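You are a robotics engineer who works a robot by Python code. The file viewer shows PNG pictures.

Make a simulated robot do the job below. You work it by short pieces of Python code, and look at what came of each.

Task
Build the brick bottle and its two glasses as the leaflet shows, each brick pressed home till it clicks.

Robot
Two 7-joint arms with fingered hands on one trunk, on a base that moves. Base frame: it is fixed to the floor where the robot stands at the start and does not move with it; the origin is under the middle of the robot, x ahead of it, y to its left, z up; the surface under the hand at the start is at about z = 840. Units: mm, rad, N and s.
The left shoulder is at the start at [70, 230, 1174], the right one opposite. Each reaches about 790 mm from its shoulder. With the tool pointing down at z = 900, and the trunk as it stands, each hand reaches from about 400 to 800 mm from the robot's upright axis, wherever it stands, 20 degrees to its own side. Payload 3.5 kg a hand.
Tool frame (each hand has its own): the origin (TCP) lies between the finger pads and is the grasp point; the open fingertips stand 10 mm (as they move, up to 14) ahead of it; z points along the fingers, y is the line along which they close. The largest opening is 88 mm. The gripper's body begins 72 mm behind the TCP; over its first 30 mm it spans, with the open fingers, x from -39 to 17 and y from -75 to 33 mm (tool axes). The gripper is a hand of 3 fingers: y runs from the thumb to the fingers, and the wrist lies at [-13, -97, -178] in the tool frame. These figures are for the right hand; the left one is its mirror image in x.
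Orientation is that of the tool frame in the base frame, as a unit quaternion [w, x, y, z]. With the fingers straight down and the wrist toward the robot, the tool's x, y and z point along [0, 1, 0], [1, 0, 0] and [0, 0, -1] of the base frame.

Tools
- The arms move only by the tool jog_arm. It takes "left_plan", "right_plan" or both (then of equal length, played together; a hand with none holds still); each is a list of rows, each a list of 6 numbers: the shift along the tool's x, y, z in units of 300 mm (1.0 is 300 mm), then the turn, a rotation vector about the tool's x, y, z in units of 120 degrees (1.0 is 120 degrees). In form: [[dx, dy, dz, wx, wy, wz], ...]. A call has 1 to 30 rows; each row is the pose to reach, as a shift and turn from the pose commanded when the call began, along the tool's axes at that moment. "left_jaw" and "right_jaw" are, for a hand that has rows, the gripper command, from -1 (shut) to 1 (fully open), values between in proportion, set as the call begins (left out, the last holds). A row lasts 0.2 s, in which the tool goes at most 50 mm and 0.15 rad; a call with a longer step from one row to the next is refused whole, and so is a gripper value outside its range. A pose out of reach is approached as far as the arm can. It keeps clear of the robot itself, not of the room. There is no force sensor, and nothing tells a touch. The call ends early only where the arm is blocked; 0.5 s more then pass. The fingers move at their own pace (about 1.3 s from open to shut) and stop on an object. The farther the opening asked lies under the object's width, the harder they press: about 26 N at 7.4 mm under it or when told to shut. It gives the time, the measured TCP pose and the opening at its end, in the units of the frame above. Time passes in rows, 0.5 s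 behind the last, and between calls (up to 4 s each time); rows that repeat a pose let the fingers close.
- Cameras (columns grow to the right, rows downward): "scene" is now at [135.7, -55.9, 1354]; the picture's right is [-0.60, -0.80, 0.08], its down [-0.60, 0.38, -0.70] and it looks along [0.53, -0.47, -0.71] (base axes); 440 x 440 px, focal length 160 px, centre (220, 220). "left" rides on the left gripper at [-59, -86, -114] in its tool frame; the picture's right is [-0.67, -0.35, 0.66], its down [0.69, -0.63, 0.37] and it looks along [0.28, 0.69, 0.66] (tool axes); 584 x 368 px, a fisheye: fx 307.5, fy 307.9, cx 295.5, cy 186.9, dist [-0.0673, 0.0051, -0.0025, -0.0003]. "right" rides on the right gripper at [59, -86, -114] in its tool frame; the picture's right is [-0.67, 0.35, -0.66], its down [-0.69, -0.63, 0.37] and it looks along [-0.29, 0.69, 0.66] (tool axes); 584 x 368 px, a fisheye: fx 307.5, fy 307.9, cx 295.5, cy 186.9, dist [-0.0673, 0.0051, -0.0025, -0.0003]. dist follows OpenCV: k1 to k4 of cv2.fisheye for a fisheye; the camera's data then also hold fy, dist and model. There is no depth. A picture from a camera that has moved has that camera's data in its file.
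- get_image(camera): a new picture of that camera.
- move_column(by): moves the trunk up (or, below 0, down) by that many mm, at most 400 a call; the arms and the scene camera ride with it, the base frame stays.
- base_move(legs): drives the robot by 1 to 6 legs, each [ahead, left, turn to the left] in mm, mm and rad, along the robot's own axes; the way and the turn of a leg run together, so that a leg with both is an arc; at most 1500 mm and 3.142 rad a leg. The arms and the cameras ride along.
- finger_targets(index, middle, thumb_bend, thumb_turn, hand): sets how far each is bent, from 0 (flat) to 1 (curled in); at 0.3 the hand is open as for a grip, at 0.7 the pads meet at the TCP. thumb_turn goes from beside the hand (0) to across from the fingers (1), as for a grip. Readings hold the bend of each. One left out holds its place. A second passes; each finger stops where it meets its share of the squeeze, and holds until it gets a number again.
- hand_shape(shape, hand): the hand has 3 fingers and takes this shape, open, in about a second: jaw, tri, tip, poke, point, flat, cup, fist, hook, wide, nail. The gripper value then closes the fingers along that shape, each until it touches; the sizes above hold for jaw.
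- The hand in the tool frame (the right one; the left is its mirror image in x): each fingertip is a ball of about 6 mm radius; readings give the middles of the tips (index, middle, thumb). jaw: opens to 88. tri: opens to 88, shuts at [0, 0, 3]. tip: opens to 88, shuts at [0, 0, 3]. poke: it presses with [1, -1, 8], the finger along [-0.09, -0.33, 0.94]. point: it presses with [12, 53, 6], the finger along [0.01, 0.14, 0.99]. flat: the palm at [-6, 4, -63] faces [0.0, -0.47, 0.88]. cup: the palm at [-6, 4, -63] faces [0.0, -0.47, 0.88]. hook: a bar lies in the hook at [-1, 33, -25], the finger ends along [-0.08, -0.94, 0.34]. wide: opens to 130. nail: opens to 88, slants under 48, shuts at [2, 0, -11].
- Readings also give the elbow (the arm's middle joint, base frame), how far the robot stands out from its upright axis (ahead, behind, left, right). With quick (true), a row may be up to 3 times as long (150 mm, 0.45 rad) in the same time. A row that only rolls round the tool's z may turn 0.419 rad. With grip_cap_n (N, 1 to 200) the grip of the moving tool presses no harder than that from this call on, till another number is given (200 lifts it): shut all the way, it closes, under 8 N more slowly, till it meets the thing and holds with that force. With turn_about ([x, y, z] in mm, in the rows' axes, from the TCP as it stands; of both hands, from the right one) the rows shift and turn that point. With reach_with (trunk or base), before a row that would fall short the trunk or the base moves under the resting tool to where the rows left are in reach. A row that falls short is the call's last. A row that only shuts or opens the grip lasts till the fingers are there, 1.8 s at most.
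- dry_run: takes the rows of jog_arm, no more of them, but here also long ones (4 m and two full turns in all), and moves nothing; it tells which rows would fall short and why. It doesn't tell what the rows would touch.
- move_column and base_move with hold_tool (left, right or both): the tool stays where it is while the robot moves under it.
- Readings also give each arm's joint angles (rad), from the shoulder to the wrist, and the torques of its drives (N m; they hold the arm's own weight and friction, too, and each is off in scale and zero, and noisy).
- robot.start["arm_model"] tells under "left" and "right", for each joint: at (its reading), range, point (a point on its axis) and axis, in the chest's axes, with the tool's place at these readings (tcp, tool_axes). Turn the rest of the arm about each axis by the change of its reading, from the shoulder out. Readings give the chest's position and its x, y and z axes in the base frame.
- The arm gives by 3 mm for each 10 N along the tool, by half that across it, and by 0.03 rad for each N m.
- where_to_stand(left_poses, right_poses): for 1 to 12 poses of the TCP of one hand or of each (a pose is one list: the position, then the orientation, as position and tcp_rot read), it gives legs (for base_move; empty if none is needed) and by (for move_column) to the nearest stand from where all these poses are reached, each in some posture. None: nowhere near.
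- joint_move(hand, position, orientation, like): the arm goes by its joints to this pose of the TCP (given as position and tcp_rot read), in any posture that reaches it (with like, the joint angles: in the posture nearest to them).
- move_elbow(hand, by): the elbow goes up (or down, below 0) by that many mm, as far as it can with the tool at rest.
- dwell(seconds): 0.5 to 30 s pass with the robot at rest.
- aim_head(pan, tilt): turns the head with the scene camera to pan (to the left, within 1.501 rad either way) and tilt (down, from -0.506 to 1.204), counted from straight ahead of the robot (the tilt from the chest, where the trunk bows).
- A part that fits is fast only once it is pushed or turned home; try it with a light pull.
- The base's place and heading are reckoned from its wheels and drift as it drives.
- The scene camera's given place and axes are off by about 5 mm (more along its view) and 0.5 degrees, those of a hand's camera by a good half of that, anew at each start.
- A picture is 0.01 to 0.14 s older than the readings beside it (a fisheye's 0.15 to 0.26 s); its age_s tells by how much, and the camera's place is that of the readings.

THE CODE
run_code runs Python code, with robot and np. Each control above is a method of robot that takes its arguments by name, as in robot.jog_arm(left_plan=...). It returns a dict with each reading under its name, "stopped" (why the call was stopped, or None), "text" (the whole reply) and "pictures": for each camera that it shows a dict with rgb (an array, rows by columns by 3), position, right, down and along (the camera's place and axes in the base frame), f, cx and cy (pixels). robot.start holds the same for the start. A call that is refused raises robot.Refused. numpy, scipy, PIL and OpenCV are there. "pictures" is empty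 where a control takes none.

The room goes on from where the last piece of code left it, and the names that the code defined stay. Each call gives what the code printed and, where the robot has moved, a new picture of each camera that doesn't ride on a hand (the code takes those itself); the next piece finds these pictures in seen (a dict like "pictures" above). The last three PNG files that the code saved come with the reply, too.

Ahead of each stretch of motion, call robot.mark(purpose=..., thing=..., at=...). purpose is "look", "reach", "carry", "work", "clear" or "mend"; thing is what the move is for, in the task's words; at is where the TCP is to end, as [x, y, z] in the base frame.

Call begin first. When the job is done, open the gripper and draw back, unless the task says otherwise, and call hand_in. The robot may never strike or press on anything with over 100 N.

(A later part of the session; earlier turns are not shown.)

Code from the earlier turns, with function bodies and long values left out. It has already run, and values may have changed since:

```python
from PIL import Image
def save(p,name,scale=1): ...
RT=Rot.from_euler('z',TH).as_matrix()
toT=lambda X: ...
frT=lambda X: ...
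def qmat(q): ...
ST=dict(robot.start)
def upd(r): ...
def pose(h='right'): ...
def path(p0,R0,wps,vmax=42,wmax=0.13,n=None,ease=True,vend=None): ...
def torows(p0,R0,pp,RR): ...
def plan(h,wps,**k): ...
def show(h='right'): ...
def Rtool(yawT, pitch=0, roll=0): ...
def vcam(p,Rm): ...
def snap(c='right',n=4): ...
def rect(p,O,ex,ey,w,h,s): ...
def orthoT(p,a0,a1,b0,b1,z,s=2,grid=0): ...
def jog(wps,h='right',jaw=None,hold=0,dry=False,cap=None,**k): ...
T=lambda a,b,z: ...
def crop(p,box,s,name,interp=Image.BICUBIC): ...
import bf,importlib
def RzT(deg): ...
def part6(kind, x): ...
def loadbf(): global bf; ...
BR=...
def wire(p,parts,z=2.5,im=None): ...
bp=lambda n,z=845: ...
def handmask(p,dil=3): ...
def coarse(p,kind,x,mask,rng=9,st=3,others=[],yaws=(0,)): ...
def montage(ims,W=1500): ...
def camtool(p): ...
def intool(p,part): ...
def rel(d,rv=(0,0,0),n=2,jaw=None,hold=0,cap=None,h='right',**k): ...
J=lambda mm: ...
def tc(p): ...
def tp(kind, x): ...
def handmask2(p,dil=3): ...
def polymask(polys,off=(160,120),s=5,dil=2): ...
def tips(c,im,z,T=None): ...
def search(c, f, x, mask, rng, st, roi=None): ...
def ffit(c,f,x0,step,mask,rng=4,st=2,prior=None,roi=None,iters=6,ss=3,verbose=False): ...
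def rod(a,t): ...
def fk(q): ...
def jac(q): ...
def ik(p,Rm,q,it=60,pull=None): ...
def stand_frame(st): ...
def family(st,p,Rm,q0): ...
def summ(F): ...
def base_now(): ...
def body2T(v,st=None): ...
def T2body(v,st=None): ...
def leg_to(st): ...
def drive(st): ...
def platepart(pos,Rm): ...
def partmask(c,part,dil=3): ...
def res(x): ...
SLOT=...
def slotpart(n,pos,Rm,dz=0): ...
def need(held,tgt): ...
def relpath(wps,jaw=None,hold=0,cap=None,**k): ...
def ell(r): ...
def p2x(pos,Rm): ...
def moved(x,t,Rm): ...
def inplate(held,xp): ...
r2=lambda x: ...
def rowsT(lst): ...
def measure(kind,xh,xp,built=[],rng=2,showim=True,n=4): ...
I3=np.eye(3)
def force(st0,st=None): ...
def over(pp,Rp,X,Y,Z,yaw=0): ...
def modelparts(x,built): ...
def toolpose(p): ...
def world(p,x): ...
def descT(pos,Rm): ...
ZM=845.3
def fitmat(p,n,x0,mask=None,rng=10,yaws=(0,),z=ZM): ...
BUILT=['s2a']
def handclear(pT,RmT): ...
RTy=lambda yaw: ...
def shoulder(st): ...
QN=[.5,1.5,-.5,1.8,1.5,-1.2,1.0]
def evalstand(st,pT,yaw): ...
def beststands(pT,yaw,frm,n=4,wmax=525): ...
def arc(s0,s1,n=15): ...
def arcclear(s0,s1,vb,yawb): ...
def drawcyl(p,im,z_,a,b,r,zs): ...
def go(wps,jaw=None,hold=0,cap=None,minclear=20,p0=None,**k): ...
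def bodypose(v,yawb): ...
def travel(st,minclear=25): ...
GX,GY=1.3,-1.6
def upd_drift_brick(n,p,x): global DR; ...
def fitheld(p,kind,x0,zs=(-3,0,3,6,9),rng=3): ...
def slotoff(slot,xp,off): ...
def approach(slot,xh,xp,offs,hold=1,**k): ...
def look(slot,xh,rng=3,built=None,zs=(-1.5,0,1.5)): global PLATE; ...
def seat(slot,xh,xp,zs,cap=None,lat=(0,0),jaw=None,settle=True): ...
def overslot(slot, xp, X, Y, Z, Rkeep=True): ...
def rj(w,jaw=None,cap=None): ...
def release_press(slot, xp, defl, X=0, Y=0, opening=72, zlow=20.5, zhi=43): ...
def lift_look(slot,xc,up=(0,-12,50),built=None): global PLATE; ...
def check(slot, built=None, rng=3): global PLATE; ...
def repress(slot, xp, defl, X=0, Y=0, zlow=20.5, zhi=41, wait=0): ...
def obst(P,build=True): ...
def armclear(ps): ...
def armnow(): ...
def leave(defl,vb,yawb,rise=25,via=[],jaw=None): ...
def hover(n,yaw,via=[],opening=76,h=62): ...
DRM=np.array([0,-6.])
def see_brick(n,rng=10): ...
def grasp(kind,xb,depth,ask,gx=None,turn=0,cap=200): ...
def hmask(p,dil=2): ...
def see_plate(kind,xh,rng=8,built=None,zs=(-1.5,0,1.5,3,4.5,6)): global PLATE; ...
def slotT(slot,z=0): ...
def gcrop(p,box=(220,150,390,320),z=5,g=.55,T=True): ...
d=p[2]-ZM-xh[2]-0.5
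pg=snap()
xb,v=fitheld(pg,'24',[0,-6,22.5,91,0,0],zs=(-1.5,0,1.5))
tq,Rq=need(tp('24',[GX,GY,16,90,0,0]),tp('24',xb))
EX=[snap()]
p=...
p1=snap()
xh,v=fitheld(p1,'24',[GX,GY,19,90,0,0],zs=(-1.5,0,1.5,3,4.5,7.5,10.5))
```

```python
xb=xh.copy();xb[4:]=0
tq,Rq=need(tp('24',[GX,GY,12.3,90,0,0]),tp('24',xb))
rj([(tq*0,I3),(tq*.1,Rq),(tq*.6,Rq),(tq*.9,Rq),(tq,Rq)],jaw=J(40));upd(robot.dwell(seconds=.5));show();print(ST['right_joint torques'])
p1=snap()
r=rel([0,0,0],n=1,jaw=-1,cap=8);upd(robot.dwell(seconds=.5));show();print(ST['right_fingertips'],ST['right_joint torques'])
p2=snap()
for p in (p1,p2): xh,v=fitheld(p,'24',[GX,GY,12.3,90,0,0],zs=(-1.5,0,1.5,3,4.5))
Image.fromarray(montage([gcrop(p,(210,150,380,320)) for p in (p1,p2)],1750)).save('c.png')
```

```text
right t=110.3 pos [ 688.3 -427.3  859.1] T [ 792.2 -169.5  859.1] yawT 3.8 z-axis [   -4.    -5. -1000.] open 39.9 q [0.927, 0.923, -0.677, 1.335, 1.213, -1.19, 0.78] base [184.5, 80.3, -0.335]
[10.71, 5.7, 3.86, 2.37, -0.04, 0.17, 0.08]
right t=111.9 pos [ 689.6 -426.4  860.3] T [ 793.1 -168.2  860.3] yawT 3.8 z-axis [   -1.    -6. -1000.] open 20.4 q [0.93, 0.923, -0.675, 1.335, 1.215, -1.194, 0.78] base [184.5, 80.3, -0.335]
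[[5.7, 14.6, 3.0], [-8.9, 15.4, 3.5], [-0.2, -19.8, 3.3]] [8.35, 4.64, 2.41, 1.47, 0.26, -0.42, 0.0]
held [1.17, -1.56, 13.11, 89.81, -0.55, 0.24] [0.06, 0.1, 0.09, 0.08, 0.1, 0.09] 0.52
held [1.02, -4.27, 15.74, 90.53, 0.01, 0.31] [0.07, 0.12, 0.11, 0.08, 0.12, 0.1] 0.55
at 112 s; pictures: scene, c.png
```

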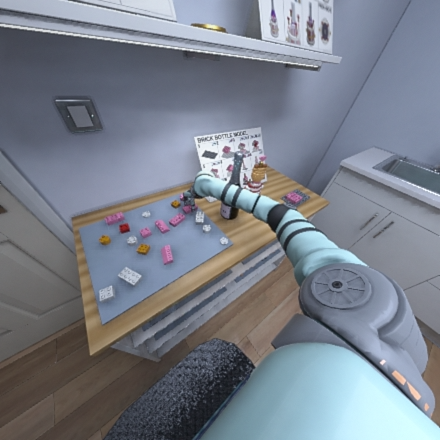

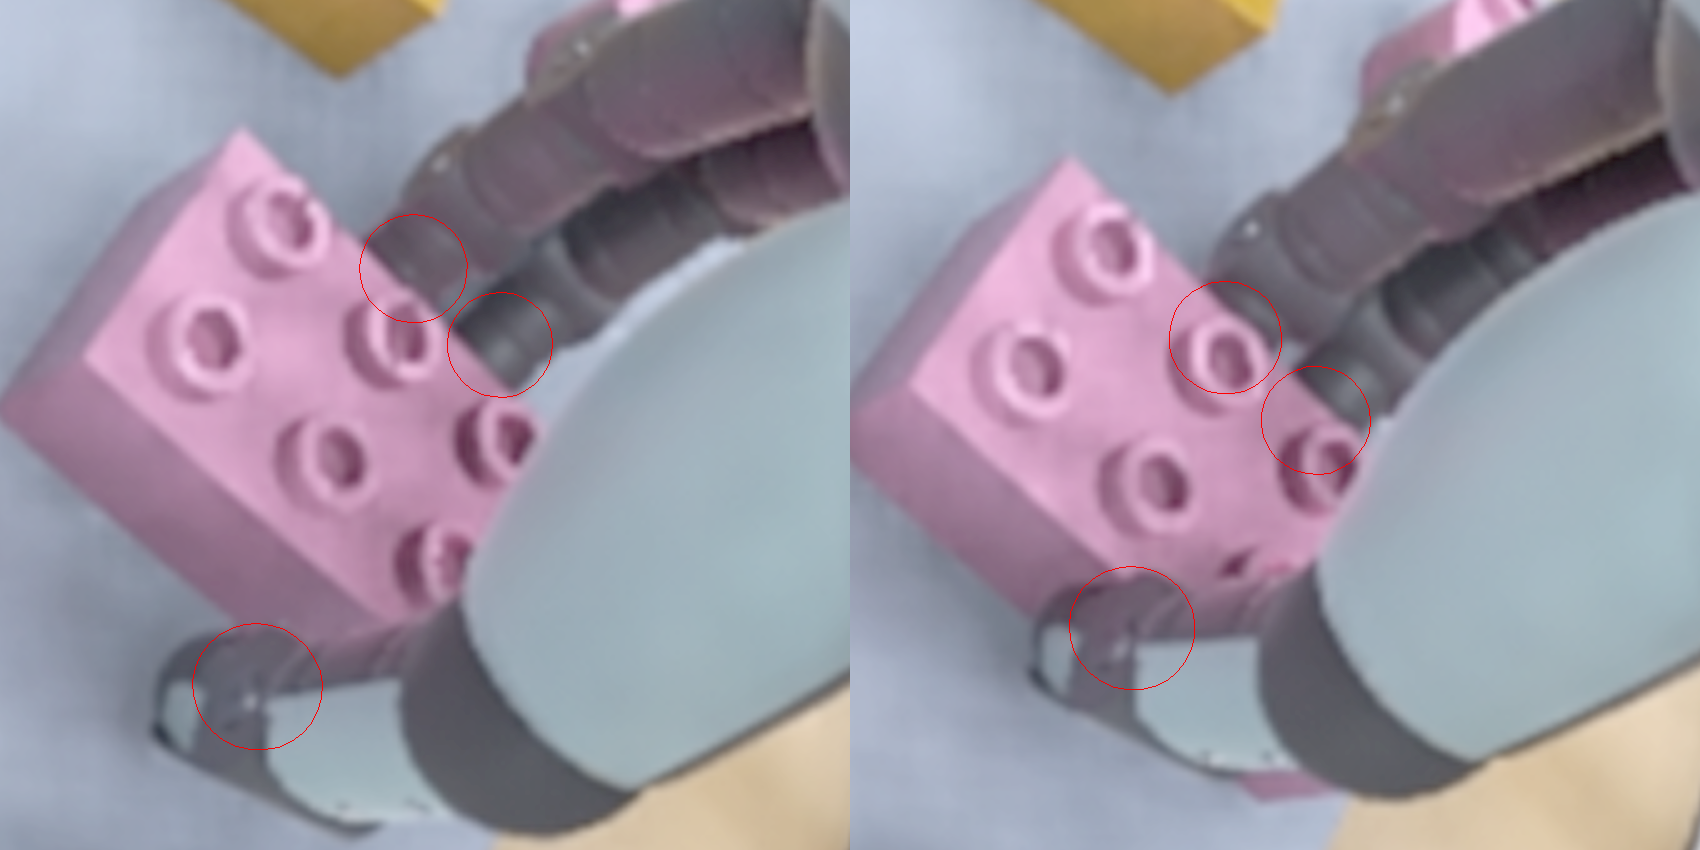

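```python
robot.mark(purpose='carry',thing='pink 2x4 brick',at=list(frT(slotT('s3p',18))))
rj([(np.array([0,0,-z]),I3) for z in (6,16,30,44)]);upd(robot.dwell(seconds=.5));show();print(ST['right_fingertips'],ST['right_bend'])
pg=snap();xh,v=fitheld(pg,'24',xh,zs=(-1.5,0,1.5,3,4.5))
Image.fromarray(montage([bf.overlay(v,5),gcrop(pg,(200,150,370,320))],1800)).save('c.png')
```

```text
right t=113.7 pos [ 690.3 -425.6  901.7] T [ 793.5 -167.2  901.7] yawT 3.8 z-axis [   -4.    -5. -1000.] open 18.0 q [0.977, 0.97, -0.656, 1.391, 1.295, -1.299, 0.826] base [184.5, 80.3, -0.335]
[[5.7, 14.6, 3.0], [-9.1, 14.7, 3.5], [-0.2, -19.8, 3.3]] [0.63, 0.62, 0.6, 1.0]
held [1.17, -4.3, 15.63, 90.31, 0.97, -0.48] [0.1, 0.14, 0.13, 0.1, 0.14, 0.14] 0.69
at 114 s; pictures: scene, c.png
```

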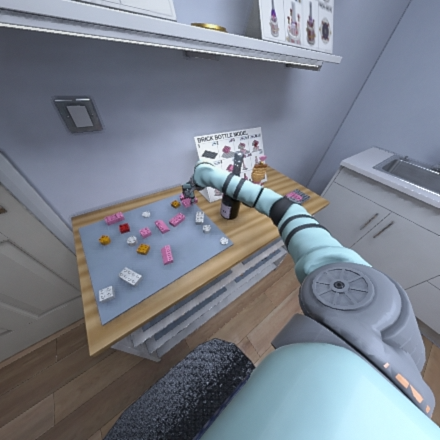

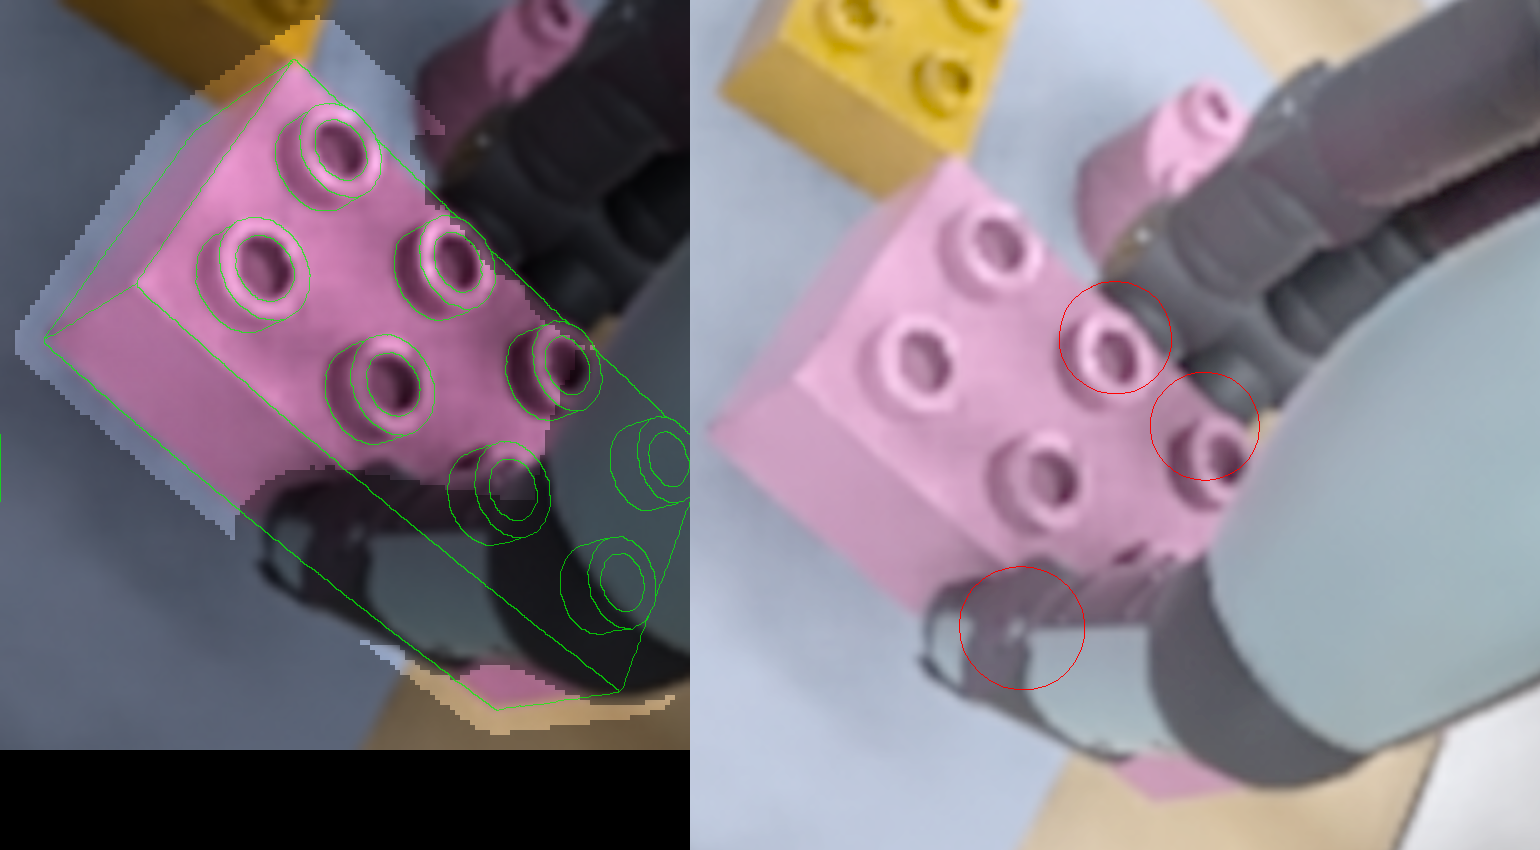

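```python
def held_ok(w):
    o=ST['right_opening']
    if not (w-17<o<w): raise RuntimeError('grip lost? opening %.1f'%o)
def carry(via,vb,yawb,st,w):
    go(via+[bodypose(vb,yawb)]);held_ok(w)
    travel(st);upd(robot.dwell(seconds=.5));show();held_ok(w)
carry([(T(660,-135,935),Rtool(3)),(T(565,-185,940),Rtool(2))],[392,-385,940],2,(140,-270,0),31.6)
del BR['P3']
xh,xp,pc=see_plate('24',xh,rng=12,zs=(-1.5,0,1.5,3))
```

```text
rows 10 clear 49 elbow [ 241.  -356.1 1299.2]
right t=116.7 pos [ 426.9 -413.1  939. ] T [ 541.4 -244.5  939. ] yawT 2.9 z-axis [    5.     4. -1000.] open 18.1 q [0.22, 2.164, -0.552, 2.314, 1.056, -0.454, 1.326] base [184.5, 80.3, -0.335]
leg [-8.497, -407.901, -0.01] now [ 139.6 -260.6    0.3]
arc clear 34
right t=120.2 pos [ 279.4 -789.   937.9] T [ 529.6 -648.1  937.9] yawT 2.3 z-axis [    4.     8. -1000.] open 16.5 q [0.22, 2.164, -0.552, 2.314, 1.056, -0.454, 1.326] base [43.3, -292.3, -0.337]
held [1.21, -4.0, 16.05, 90.73, 1.42, -1.67] [0.07, 0.11, 0.12, 0.09, 0.12, 0.12] 0.57
plate pred [-66.0, 45.04, 93.8, 0.44, 0.03, -0.34] fit [-63.79, 44.33, 93.49, 0.45, 0.12, -0.3] [0.14, 0.1, 0.27, 0.05, 0.2, 0.12] 0.63
world ([577.76, -708.29, 845.16], 2.0)
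at 120 s; pictures: scene, c.png
```

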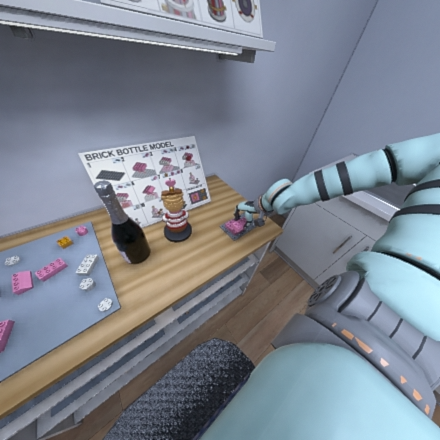

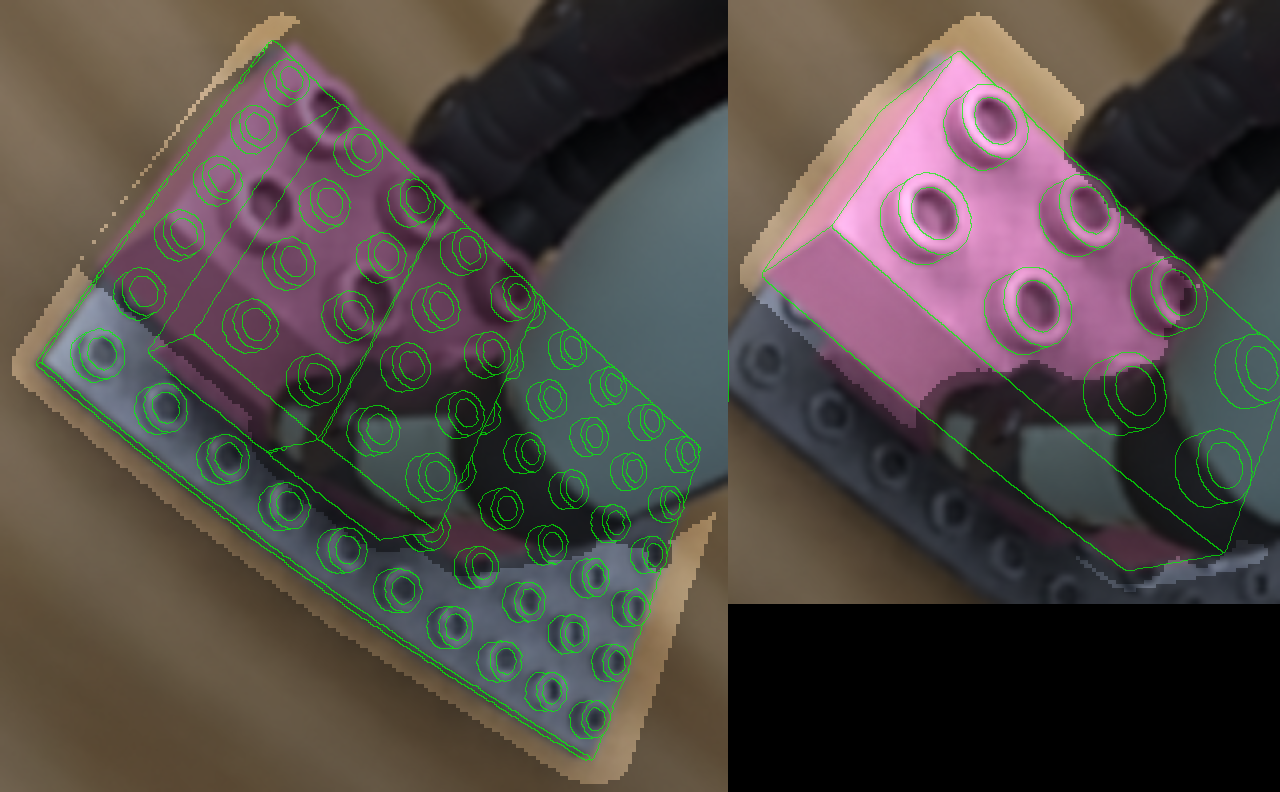

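```python
def approach(slot,xh,xp,offs,**k):
    kind=SLOT[slot][0];w=[need(tp(kind,xh),slotoff(slot,xp,o)) for o in offs]
    relpath(w,**k);upd(robot.dwell(seconds=.5));show();return moved(xp,*w[-1])
xp=approach('s3p',xh,xp,[(-3,-8,28),(0,0,9)],vmax=30)
xh,xp,pc=look('s3p',xh)
```

```text
right t=122.7 pos [ 328.7 -840.7  889.2] T [ 593.5 -680.1  889.2] yawT 2.5 z-axis [  36.   22. -999.] open 16.5 q [0.188, 1.67, -0.372, 1.995, 1.304, -0.735, 0.881] base [43.3, -292.3, -0.337]
held [0.87, -3.79, 16.1, 91.52, 0.99, -1.88] [0.08, 0.12, 0.13, 0.09, 0.13, 0.13] 0.56
plate pred [-29.96, -19.77, 43.3, 0.53, 1.53, -1.56] fit [-30.9, -19.67, 43.67, 0.76, 1.48, -1.83] [0.02, 0.03, 0.04, 0.02, 0.04, 0.03] 0.6
world ([577.91, -709.21, 844.76], 1.7) | off slot [0.93, -1.26, 9.78] [-0.77, 0.49, -0.05]
at 123 s; pictures: scene, c.png
```

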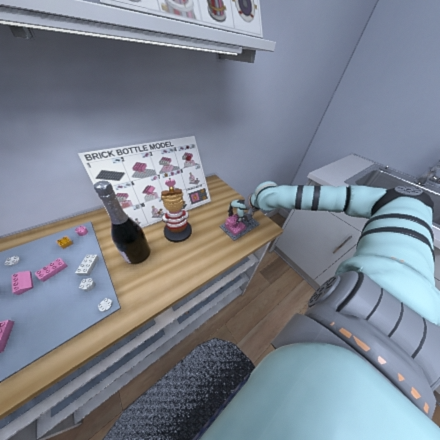

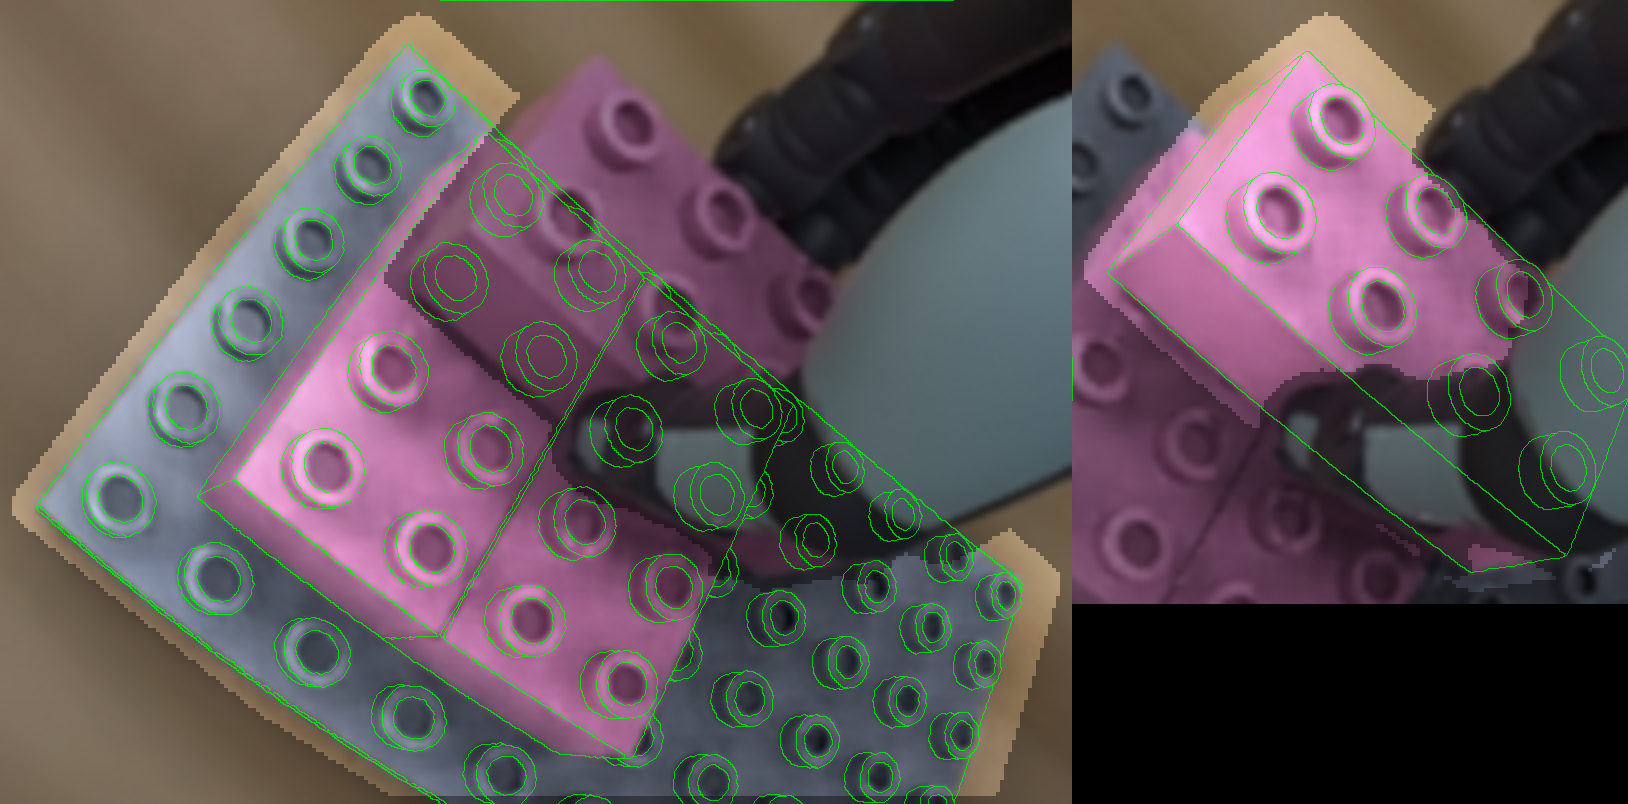

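```python
robot.mark(purpose='work',thing='pink 2x4 brick',at=list(pose()[0]-[0,0,9]))
xc=seat('s3p',xh,xp,[7,5.5,3,0,-2])
xh,xp,pc=look('s3p',xh,zs=(-3,-1.5,0));print('deflection',xp[2]-xc[2])
```

```text
right t=124.5 pos [ 333.  -838.8  881.9] T [ 596.9 -676.9  881.9] yawT 3.4 z-axis [  22.   24. -999.] open 16.2 q [0.218, 1.632, -0.396, 1.972, 1.318, -0.757, 0.84] base [43.3, -292.3, -0.337]
F [-1.2  0.9 -4.8] [[4.4, 14.5, 3.8], [-8.9, 14.6, 3.0], [-0.2, -19.1, 2.4]]
held [0.53, -4.63, 14.46, 91.11, 1.25, -1.82] [0.09, 0.15, 0.14, 0.09, 0.14, 0.14] 0.53
plate pred [-32.31, -22.34, 36.36, 1.71, 0.81, -1.77] fit [-31.83, -21.49, 36.04, 1.28, 0.83, -1.68] [0.02, 0.03, 0.04, 0.02, 0.04, 0.02] 0.61
world ([578.73, -708.69, 845.11], 2.2) | off slot [-0.07, -0.18, 3.56] [0.17, -0.41, -0.15]
deflection 4.082915859259
at 124 s; pictures: scene, c.png
```

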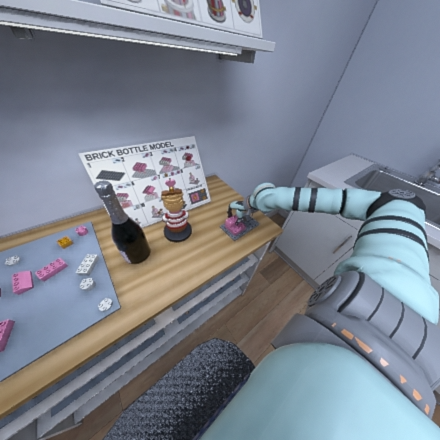

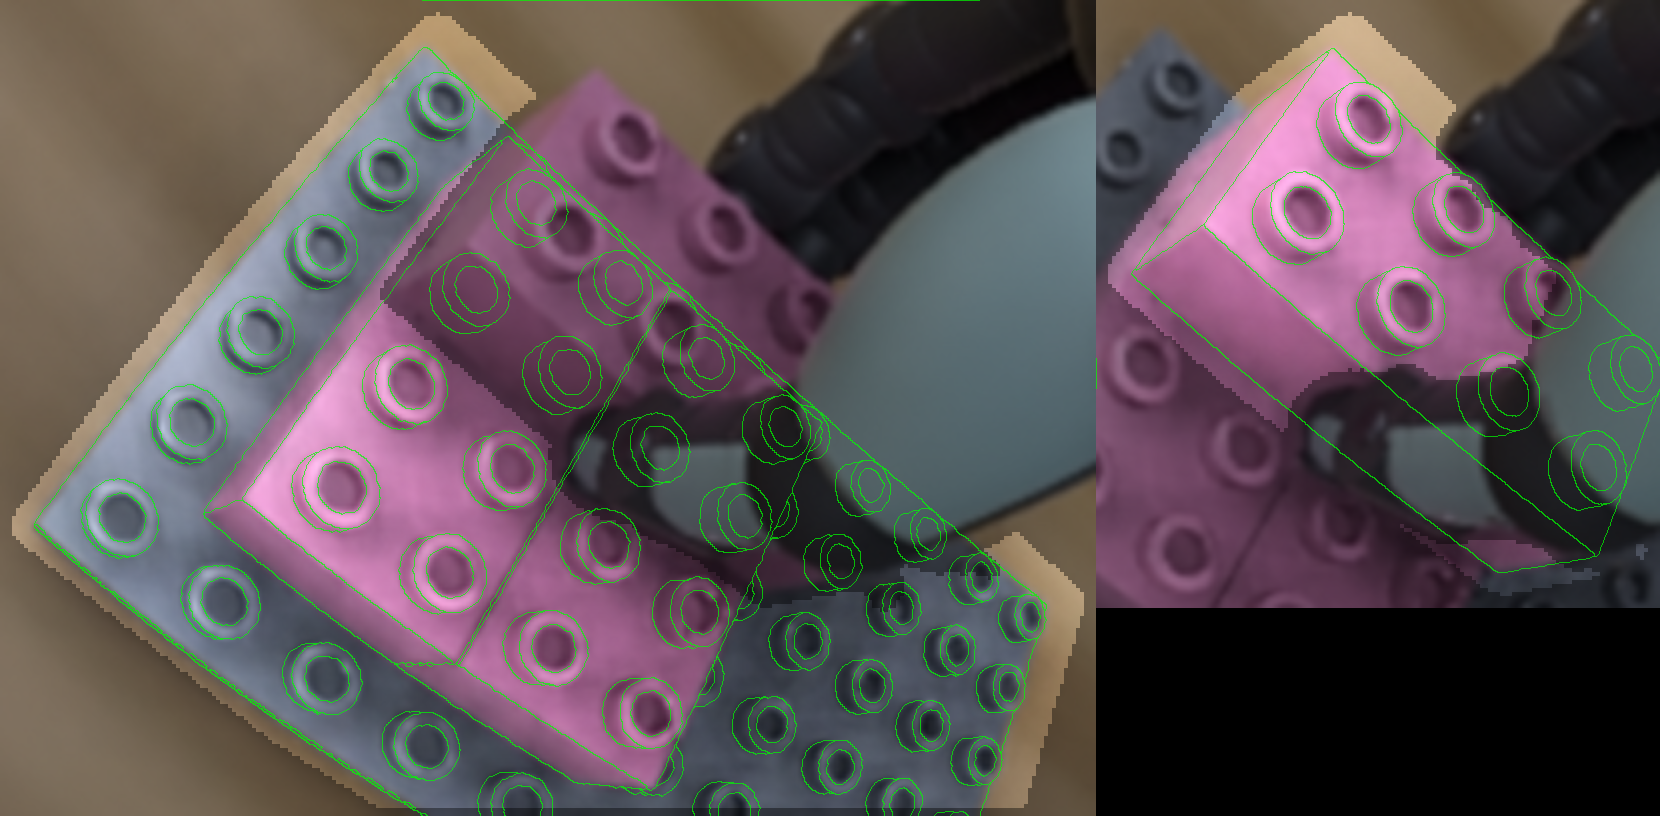

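```python
def release(slot,xp,defl,opening,zhi=43,X=0,Y=0):
    d=np.array([0,0,-max(defl-1.5,0)]);t,Rm=overslot(slot,xp,X,Y,zhi);t=t-[0,0,defl];up=np.array([0,0,t[2]])
    rj([(d,I3),(d,I3),(d*1.3,I3),(up*.6,I3),(up*.92+(t-up)*.3,I3),(t,Rm)],jaw=J(opening))
    return moved(np.array(xp)-[0,0,defl,0,0,0],t,Rm)
def press(slot,xq,X=0,Y=0,zlow=20,zhi=43,ask=-1):
    rel([0,0,0],n=1,jaw=ask,cap=200);print('shut to',ST['right_opening'])
    w=[overslot(slot,xq,X,Y,z) for z in [zhi-5,zhi-11,(zhi-11+zlow)/2-1,zlow]]
    st0=dict(ST);rj(w);upd(robot.dwell(seconds=.5));show();print('F',force(st0))
    return moved(xq,*w[-1])
xq=release('s3p',xp,4.1,42)
xc=press('s3p',xq)
xp,pc=check('s3p');defl=xp[2]-xc[2];print('deflection',defl)
```

```text
shut to 0.0
right t=130.2 pos [ 329.3 -838.9  892.4] T [ 593.5 -678.2  892.4] yawT 2.1 z-axis [    6.    -5. -1000.] open 0.0 q [0.229, 1.665, -0.389, 2.004, 1.309, -0.808, 0.911] base [43.3, -292.3, -0.339]
F [ -6.8   5.9 -12.4]
plate pred [-29.79, -16.78, 47.82, 0.06, 0.36, 0.11] fit [-28.61, -17.18, 49.47, -0.14, 0.46, 0.04] 0.54 world ([578.3, -707.54, 843.44], 2.4)
s3p height -0.04 tilt about X -0.04 about Y -0.12 [0.08, 0.11, 0.07]
deflection 10.287704995012724
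at 130 s; pictures: scene, c.png, r.png
```

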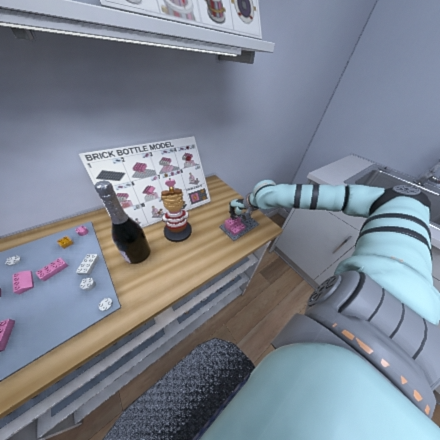

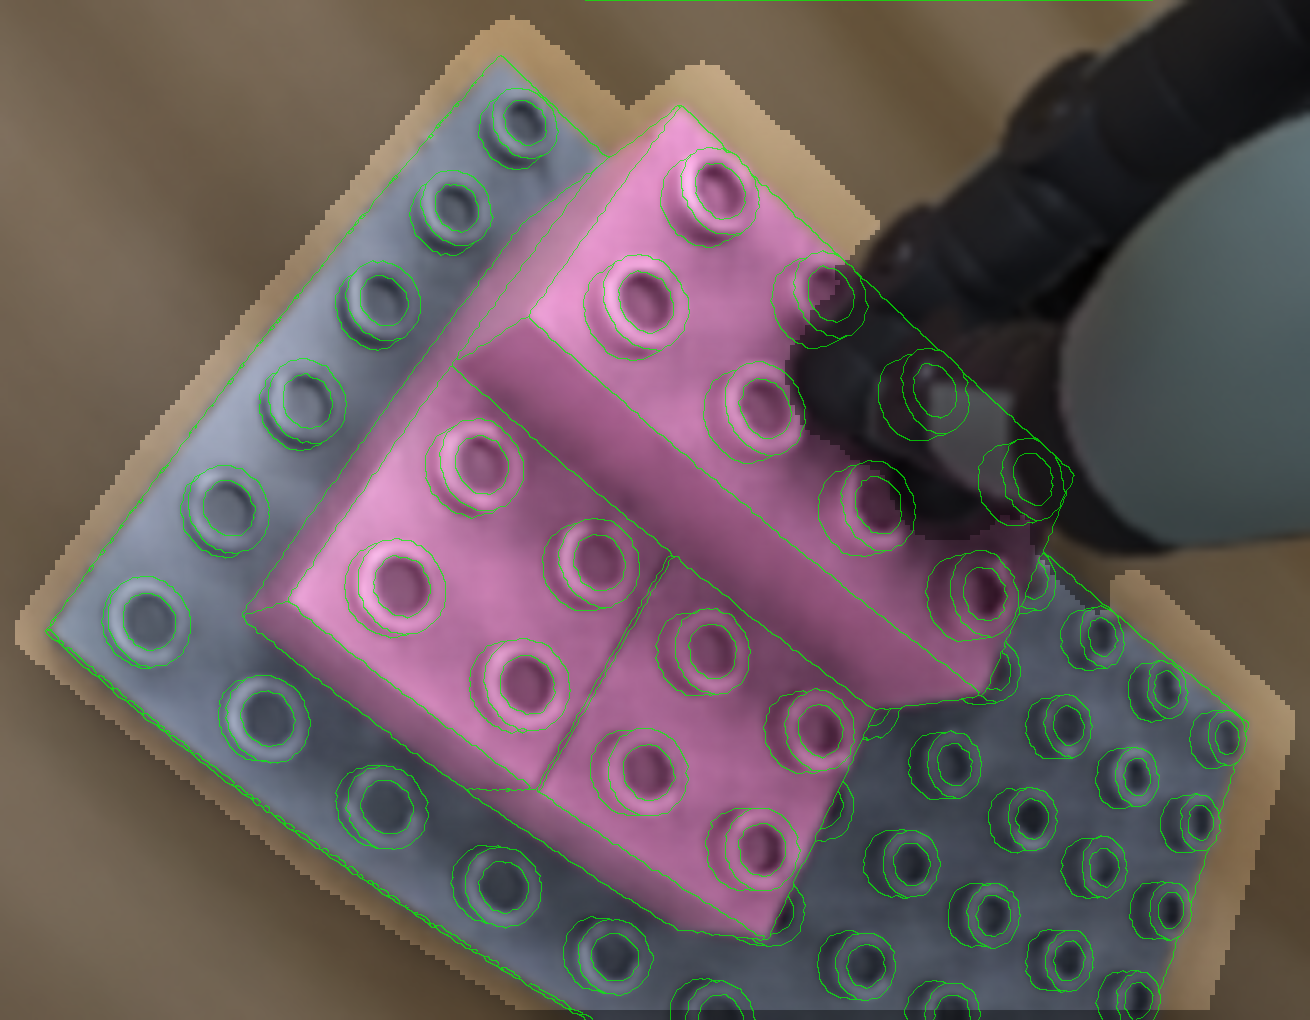

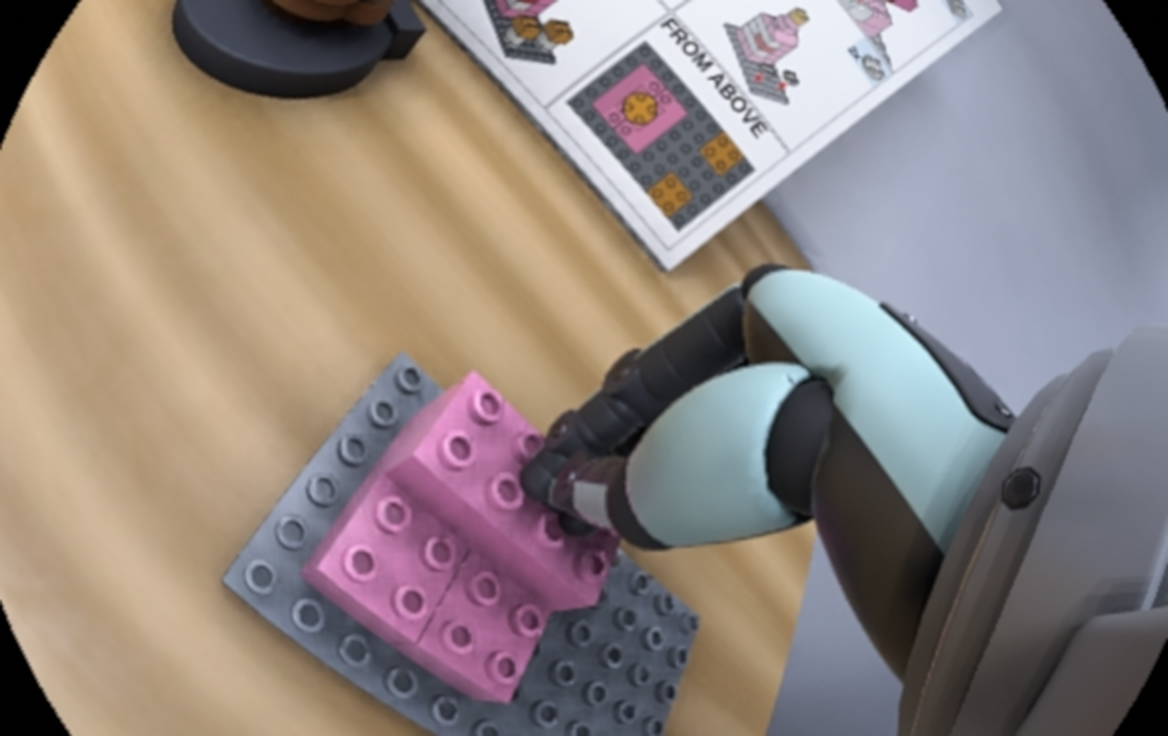

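```python
BUILT.append('s3p')
sw=slotT('s3w',16);print(sw)
def ev2(st,pT,yaw):
    best=(-1,-1,None)
    for q0 in (QN,[.8,1.0,-.3,1.4,2.4,-2.2,-.3],[.9,2.1,-1.5,1.9,1.4,-1.1,2.5]):
        F=family(st,frT(pT),Rtool(yaw),q0)
        if F:
            b=max(F,key=lambda f:f[2])
            if b[2]>best[0]: best=(round(b[2],2),round(min(armclear(f[1]) for f in F if f[2]>.5*b[2])),np.round(b[0],1).tolist())
    return best
for st in [(140,-260,0),(150,-210,0),(150,-170,0),(150,-130,0),(140,-210,8)]:
    print(st,'pick',ev2(st,[709,-168,860],-35),'| 92',ev2(st,sw,92),'| -88',ev2(st,sw,-88))
```

```text
[ 561.  -676.1  878.6]
(140, -260, 0) pick (np.float64(0.36), 72, [1.7, -0.0, -1.6, 0.8, 1.6, -1.7, 2.4]) | 92 (np.float64(0.4), 236, [0.4, 1.0, 0.0, 1.5, 2.5, -2.2, -0.7]) | -88 (-1, -1, None)
(150, -210, 0) pick (np.float64(0.5), 54, [1.3, 0.1, -1.1, 1.1, 1.2, -2.2, 2.5]) | 92 (np.float64(0.33), 236, [0.4, 1.1, 0.1, 1.3, 2.5, -2.3, -0.7]) | -88 (np.float64(0.05), 94, [2.0, 1.4, -2.4, 2.0, 1.6, -1.5, 3.0])
(150, -170, 0) pick (np.float64(0.56), 51, [1.2, 0.2, -0.9, 1.3, 1.1, -2.3, 2.4]) | 92 (np.float64(0.29), 236, [0.5, 1.1, 0.1, 1.1, 2.6, -2.4, -0.8]) | -88 (np.float64(0.2), 94, [0.3, 1.0, -0.0, 1.9, 1.5, -2.6, 2.8])
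(150, -130, 0) pick (np.float64(0.54), 50, [1.2, 0.3, -0.9, 1.4, 1.2, -2.3, 2.5]) | 92 (np.float64(0.28), 230, [0.6, 1.1, 0.1, 0.9, 2.6, -2.6, -0.9]) | -88 (np.float64(0.61), 70, [0.6, 0.2, 0.8, 1.8, 0.2, -2.2, 1.4])
(140, -210, 8) pick (np.float64(0.46), 40, [1.1, 0.2, -0.8, 1.3, 1.1, -2.4, 2.5]) | 92 (np.float64(0.3), 236, [0.1, 1.1, 0.3, 1.4, 2.6, -2.3, -0.8]) | -88 (np.float64(0.05), 94, [1.7, 1.8, -2.1, 2.1, 1.6, -1.6, 2.9])
at 130 s; pictures: none, as the robot has not moved
```

```python
def reach(n,yaw,via,defl=0,opening=76,h=62,rise=28):
    p,Rm=pose();tgt=frT([BR[n][1]+DRM[0],BR[n][2]+DRM[1],ZM+h])
    if defl:
        go([(p+[0,0,rise],Rm)],p0=p-[0,0,defl],ease=False,vmax=22)
    go(via+[(tgt,Rtool(yaw))],jaw=J(opening));upd(robot.dwell(seconds=.5));print('arm clear',armnow())
robot.mark(purpose='reach',thing='white 2x4 brick',at=list(T(709,-168,859)))
p,Rm=pose()
via=[(T(545,-590,940),Rtool(0)),(T(535,-400,945),Rtool(-10)),(T(555,-230,940),Rtool(-22)),(T(630,-160,930),Rtool(-32))]
pp_,RR_=path(p-[0,0,defl],Rm,[(p+[0,0,28],Rm)]+via+[(T(709,-168,907),Rtool(-35))]);print(len(pp_),min(handclear(toT(a),RT.T@b) for a,b in zip(pp_,RR_)))
print(robot.dry_run(right_plan=torows(p-[0,0,defl],Rm,pp_,RR_))['text'])
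```

```text
19 36.903734470351196
right hand would fall short: row 7, 8 (row 7: joint 4 at its end (1 is at the shoulder); short by 31.0 mm and 0.035 rad; another posture of the arm reaches the last pose; with reach_with the robot looks for a place from which the rows are in reach)
right fingertips at the last pose, as now bent (base frame): [[614.0, -395.0, 908.0], [603.0, -403.0, 908.0], [611.0, -401.0, 909.0]]
at 130 s; pictures: scene
```

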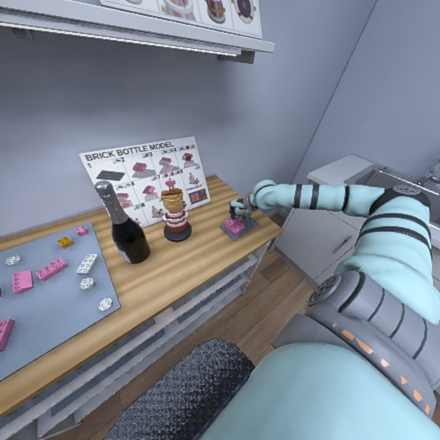

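```python
def tryp(wps,p0=None,**k):
    p,Rm=pose();p=p if p0 is None else p0
    pp_,RR_=path(p,Rm,wps,**k);cl=min(handclear(toT(a),RT.T@b) for a,b in zip(pp_,RR_))
    print(len(pp_),'clear %.0f'%cl,robot.dry_run(right_plan=torows(p,Rm,pp_,RR_))['text'].split('\n')[0][:260])
for a_,yw,z in [(550,-35,925),(555,-45,925),(560,-40,915),(555,-25,910)]:
    via=[(T(565,-610,935),Rtool(yw*.5)),(T(a_,-500,z),Rtool(yw)),(T(a_,-330,z),Rtool(yw)),(T(590,-200,930),Rtool(-35))]
    tryp([(p+[0,0,28],Rm)]+via+[(T(709,-168,907),Rtool(-35))],p0=p-[0,0,defl])
```

```text
19 clear 23 right hand would fall short: row 9, 10, 11, 12 (row 9: joint 7 at its end (1 is at the shoulder); short by 10.0 mm and 0.0 rad; another posture of the arm reaches the last pose; with reach_with the robot looks for a place from which the rows are in reach)
20 clear 22 right hand would fall short: row 9, 10, 11, 12, 13, 14 (row 9: joint 7 at its end (1 is at the shoulder); short by 25.0 mm and 0.017 rad; another posture of the arm reaches the last pose; with reach_with the robot looks for a place from which the rows are in r
19 clear 17 right hand would fall short: row 9, 10, 11, 12 (row 9: joint 7 at its end (1 is at the shoulder); short by 21.0 mm and 0.0 rad; another posture of the arm reaches the last pose; with reach_with the robot looks for a place from which the rows are in reach)
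18 clear 17 every row is in reach
at 130 s; pictures: scene
```

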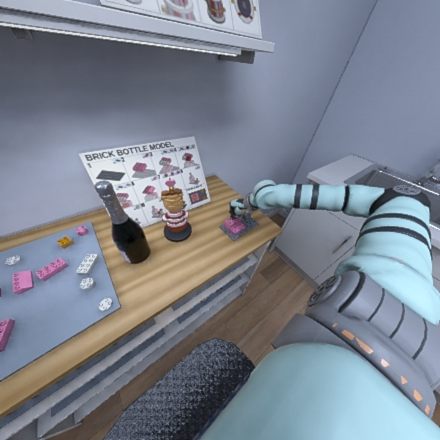

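```python
leave(defl,[400,-340,945],0,rise=30)
travel((95,-100,0))
hover('W1',-35,via=[(T(535,-330,940),Rtool(-8)),(T(560,-210,938),Rtool(-20)),(T(635,-160,928),Rtool(-31))],opening=78)
xb,pb=see_brick('W1')
```

```text
rows 5 clear 103 elbow [ 240.9 -784.8 1229.1]
right t=132.4 pos [ 308.3 -746.7  947.4] T [ 542.5 -598.5  947.4] yawT 0.7 z-axis [   -5.    11. -1000.] open 0.0 q [0.223, 1.88, -0.291, 2.375, 1.279, -0.955, 1.384] base [43.3, -292.3, -0.337]
leg [-43.925, 160.634, -0.008] now [ 97.8 -98.3  -0.7]
arc clear 73
rows 12 clear 34 elbow [ 459.8 -363.2 1073.8]
right t=138.2 pos [ 609.3 -401.4  906.5] T [ 709.1 -171.8  906.5] yawT -35.3 z-axis [    0.     0. -1000.] open 79.2 q [1.367, 0.428, -1.042, 1.311, 1.316, -2.112, 2.337] base [58.8, -125.8, -0.357]
arm clear 81
W1 pred [0.84, -2.17, 61.88, -0.11, -0.01, -0.03] fit [4.66, -0.49, 62.1, 0.53, -0.01, -0.03] [0.04, 0.05, 0.1, 0.04] 0.73
drift [ 1.2 -7.4]
at 139 s; pictures: scene, r.png, c.png
```

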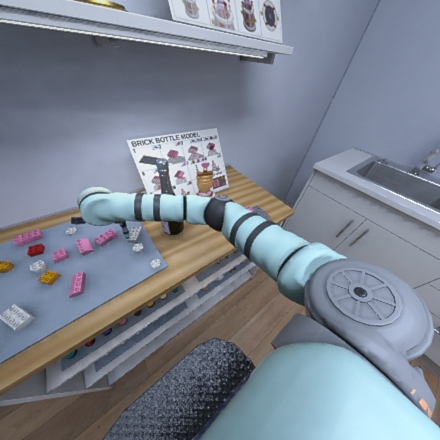

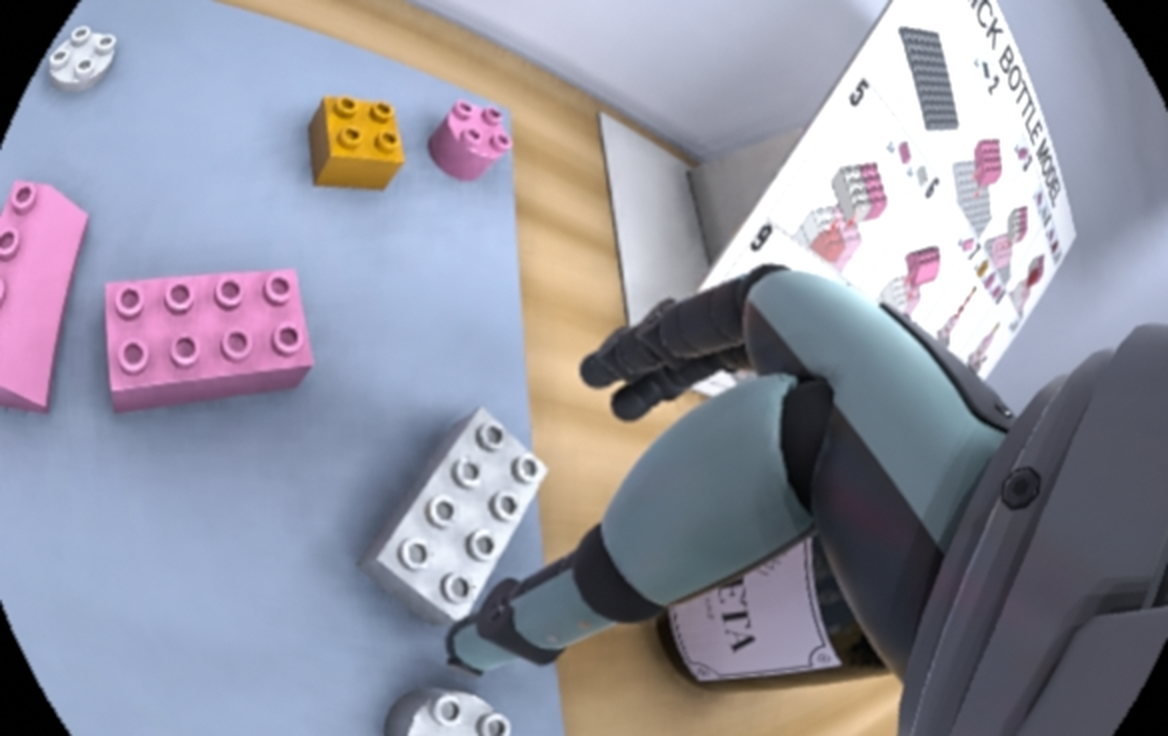

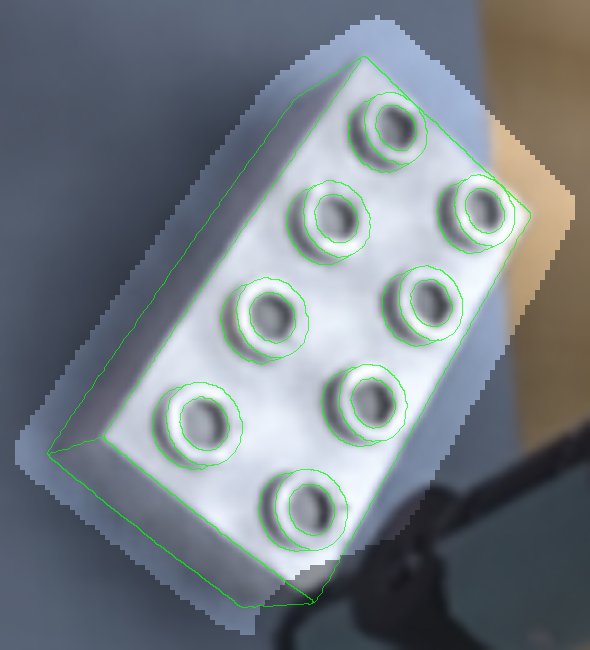

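```python
xh=grasp('24',xb,13.5,0,cap=8)
robot.mark(purpose='carry',thing='white 2x4 brick',at=list(frT(slotT('s3w',17))))
p,Rm=pose()
via=[(p+[0,0,42],Rm),(T(620,-150,935),Rtool(-8)),(T(545,-220,942),Rtool(25)),(T(532,-370,945),Rtool(60))]
tryp(via+[bodypose([448,-425,945],92)])
carry(via,[448,-425,945],92,(100,-300,0),63.6)
del BR['W1']
xh,xp,pc=see_plate('24',xh+[0,-2,2,0,0,0],rng=10,zs=(-1.5,0,1.5,3));save(pc,'r.png',2)
```

```text
right t=141.0 pos [ 611.9 -401.3  860.4] T [ 711.5 -170.9  860.4] yawT -35.3 z-axis [    0.     0. -1000.] open 57.2 q [1.311, 0.386, -1.086, 1.234, 1.189, -1.972, 2.285] base [58.8, -125.8, -0.357]
z before 858.7 [[5.0, 32.4, 2.8], [-8.9, 31.5, 3.7], [-0.1, -38.1, 2.7]] [0.46, 0.46, 0.42, 0.99]
20 clear 46 every row is in reach
rows 20 clear 46 elbow [ 262.4 -623.8 1110.5]
right t=146.1 pos [ 328.2 -678.7  941.3] T [ 538.3 -527.8  941.3] yawT 91.1 z-axis [    2.    -0. -1000.] open 51.7 q [0.648, 1.403, -0.41, 1.421, 2.698, -1.901, -0.871] base [58.8, -125.8, -0.357]
leg [3.369, -201.463, 0.012] now [ 102.8 -299.8    0. ]
arc clear 74
right t=148.8 pos [ 269.9 -861.   941.5] T [ 545.  -719.1  941.5] yawT 91.8 z-axis [    2.    -0. -1000.] open 52.0 q [0.649, 1.403, -0.41, 1.422, 2.697, -1.899, -0.869] base [-4.6, -316.7, -0.344]
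held [1.85, -5.1, 16.89, 1.94, 1.72, -0.98] [0.1, 0.24, 0.24, 0.09, 0.19, 0.13] 0.96
plate pred [-32.77, 9.84, 99.24, 89.4, 0.1, 0.13] fit [-21.62, 1.29, 100.39, 89.44, 0.17, -0.07] [0.11, 0.16, 0.33, 0.11, 0.2, 0.23] 0.53
world ([567.43, -716.43, 842.3], 2.4)
at 149 s; pictures: scene, c.png, r.png
```

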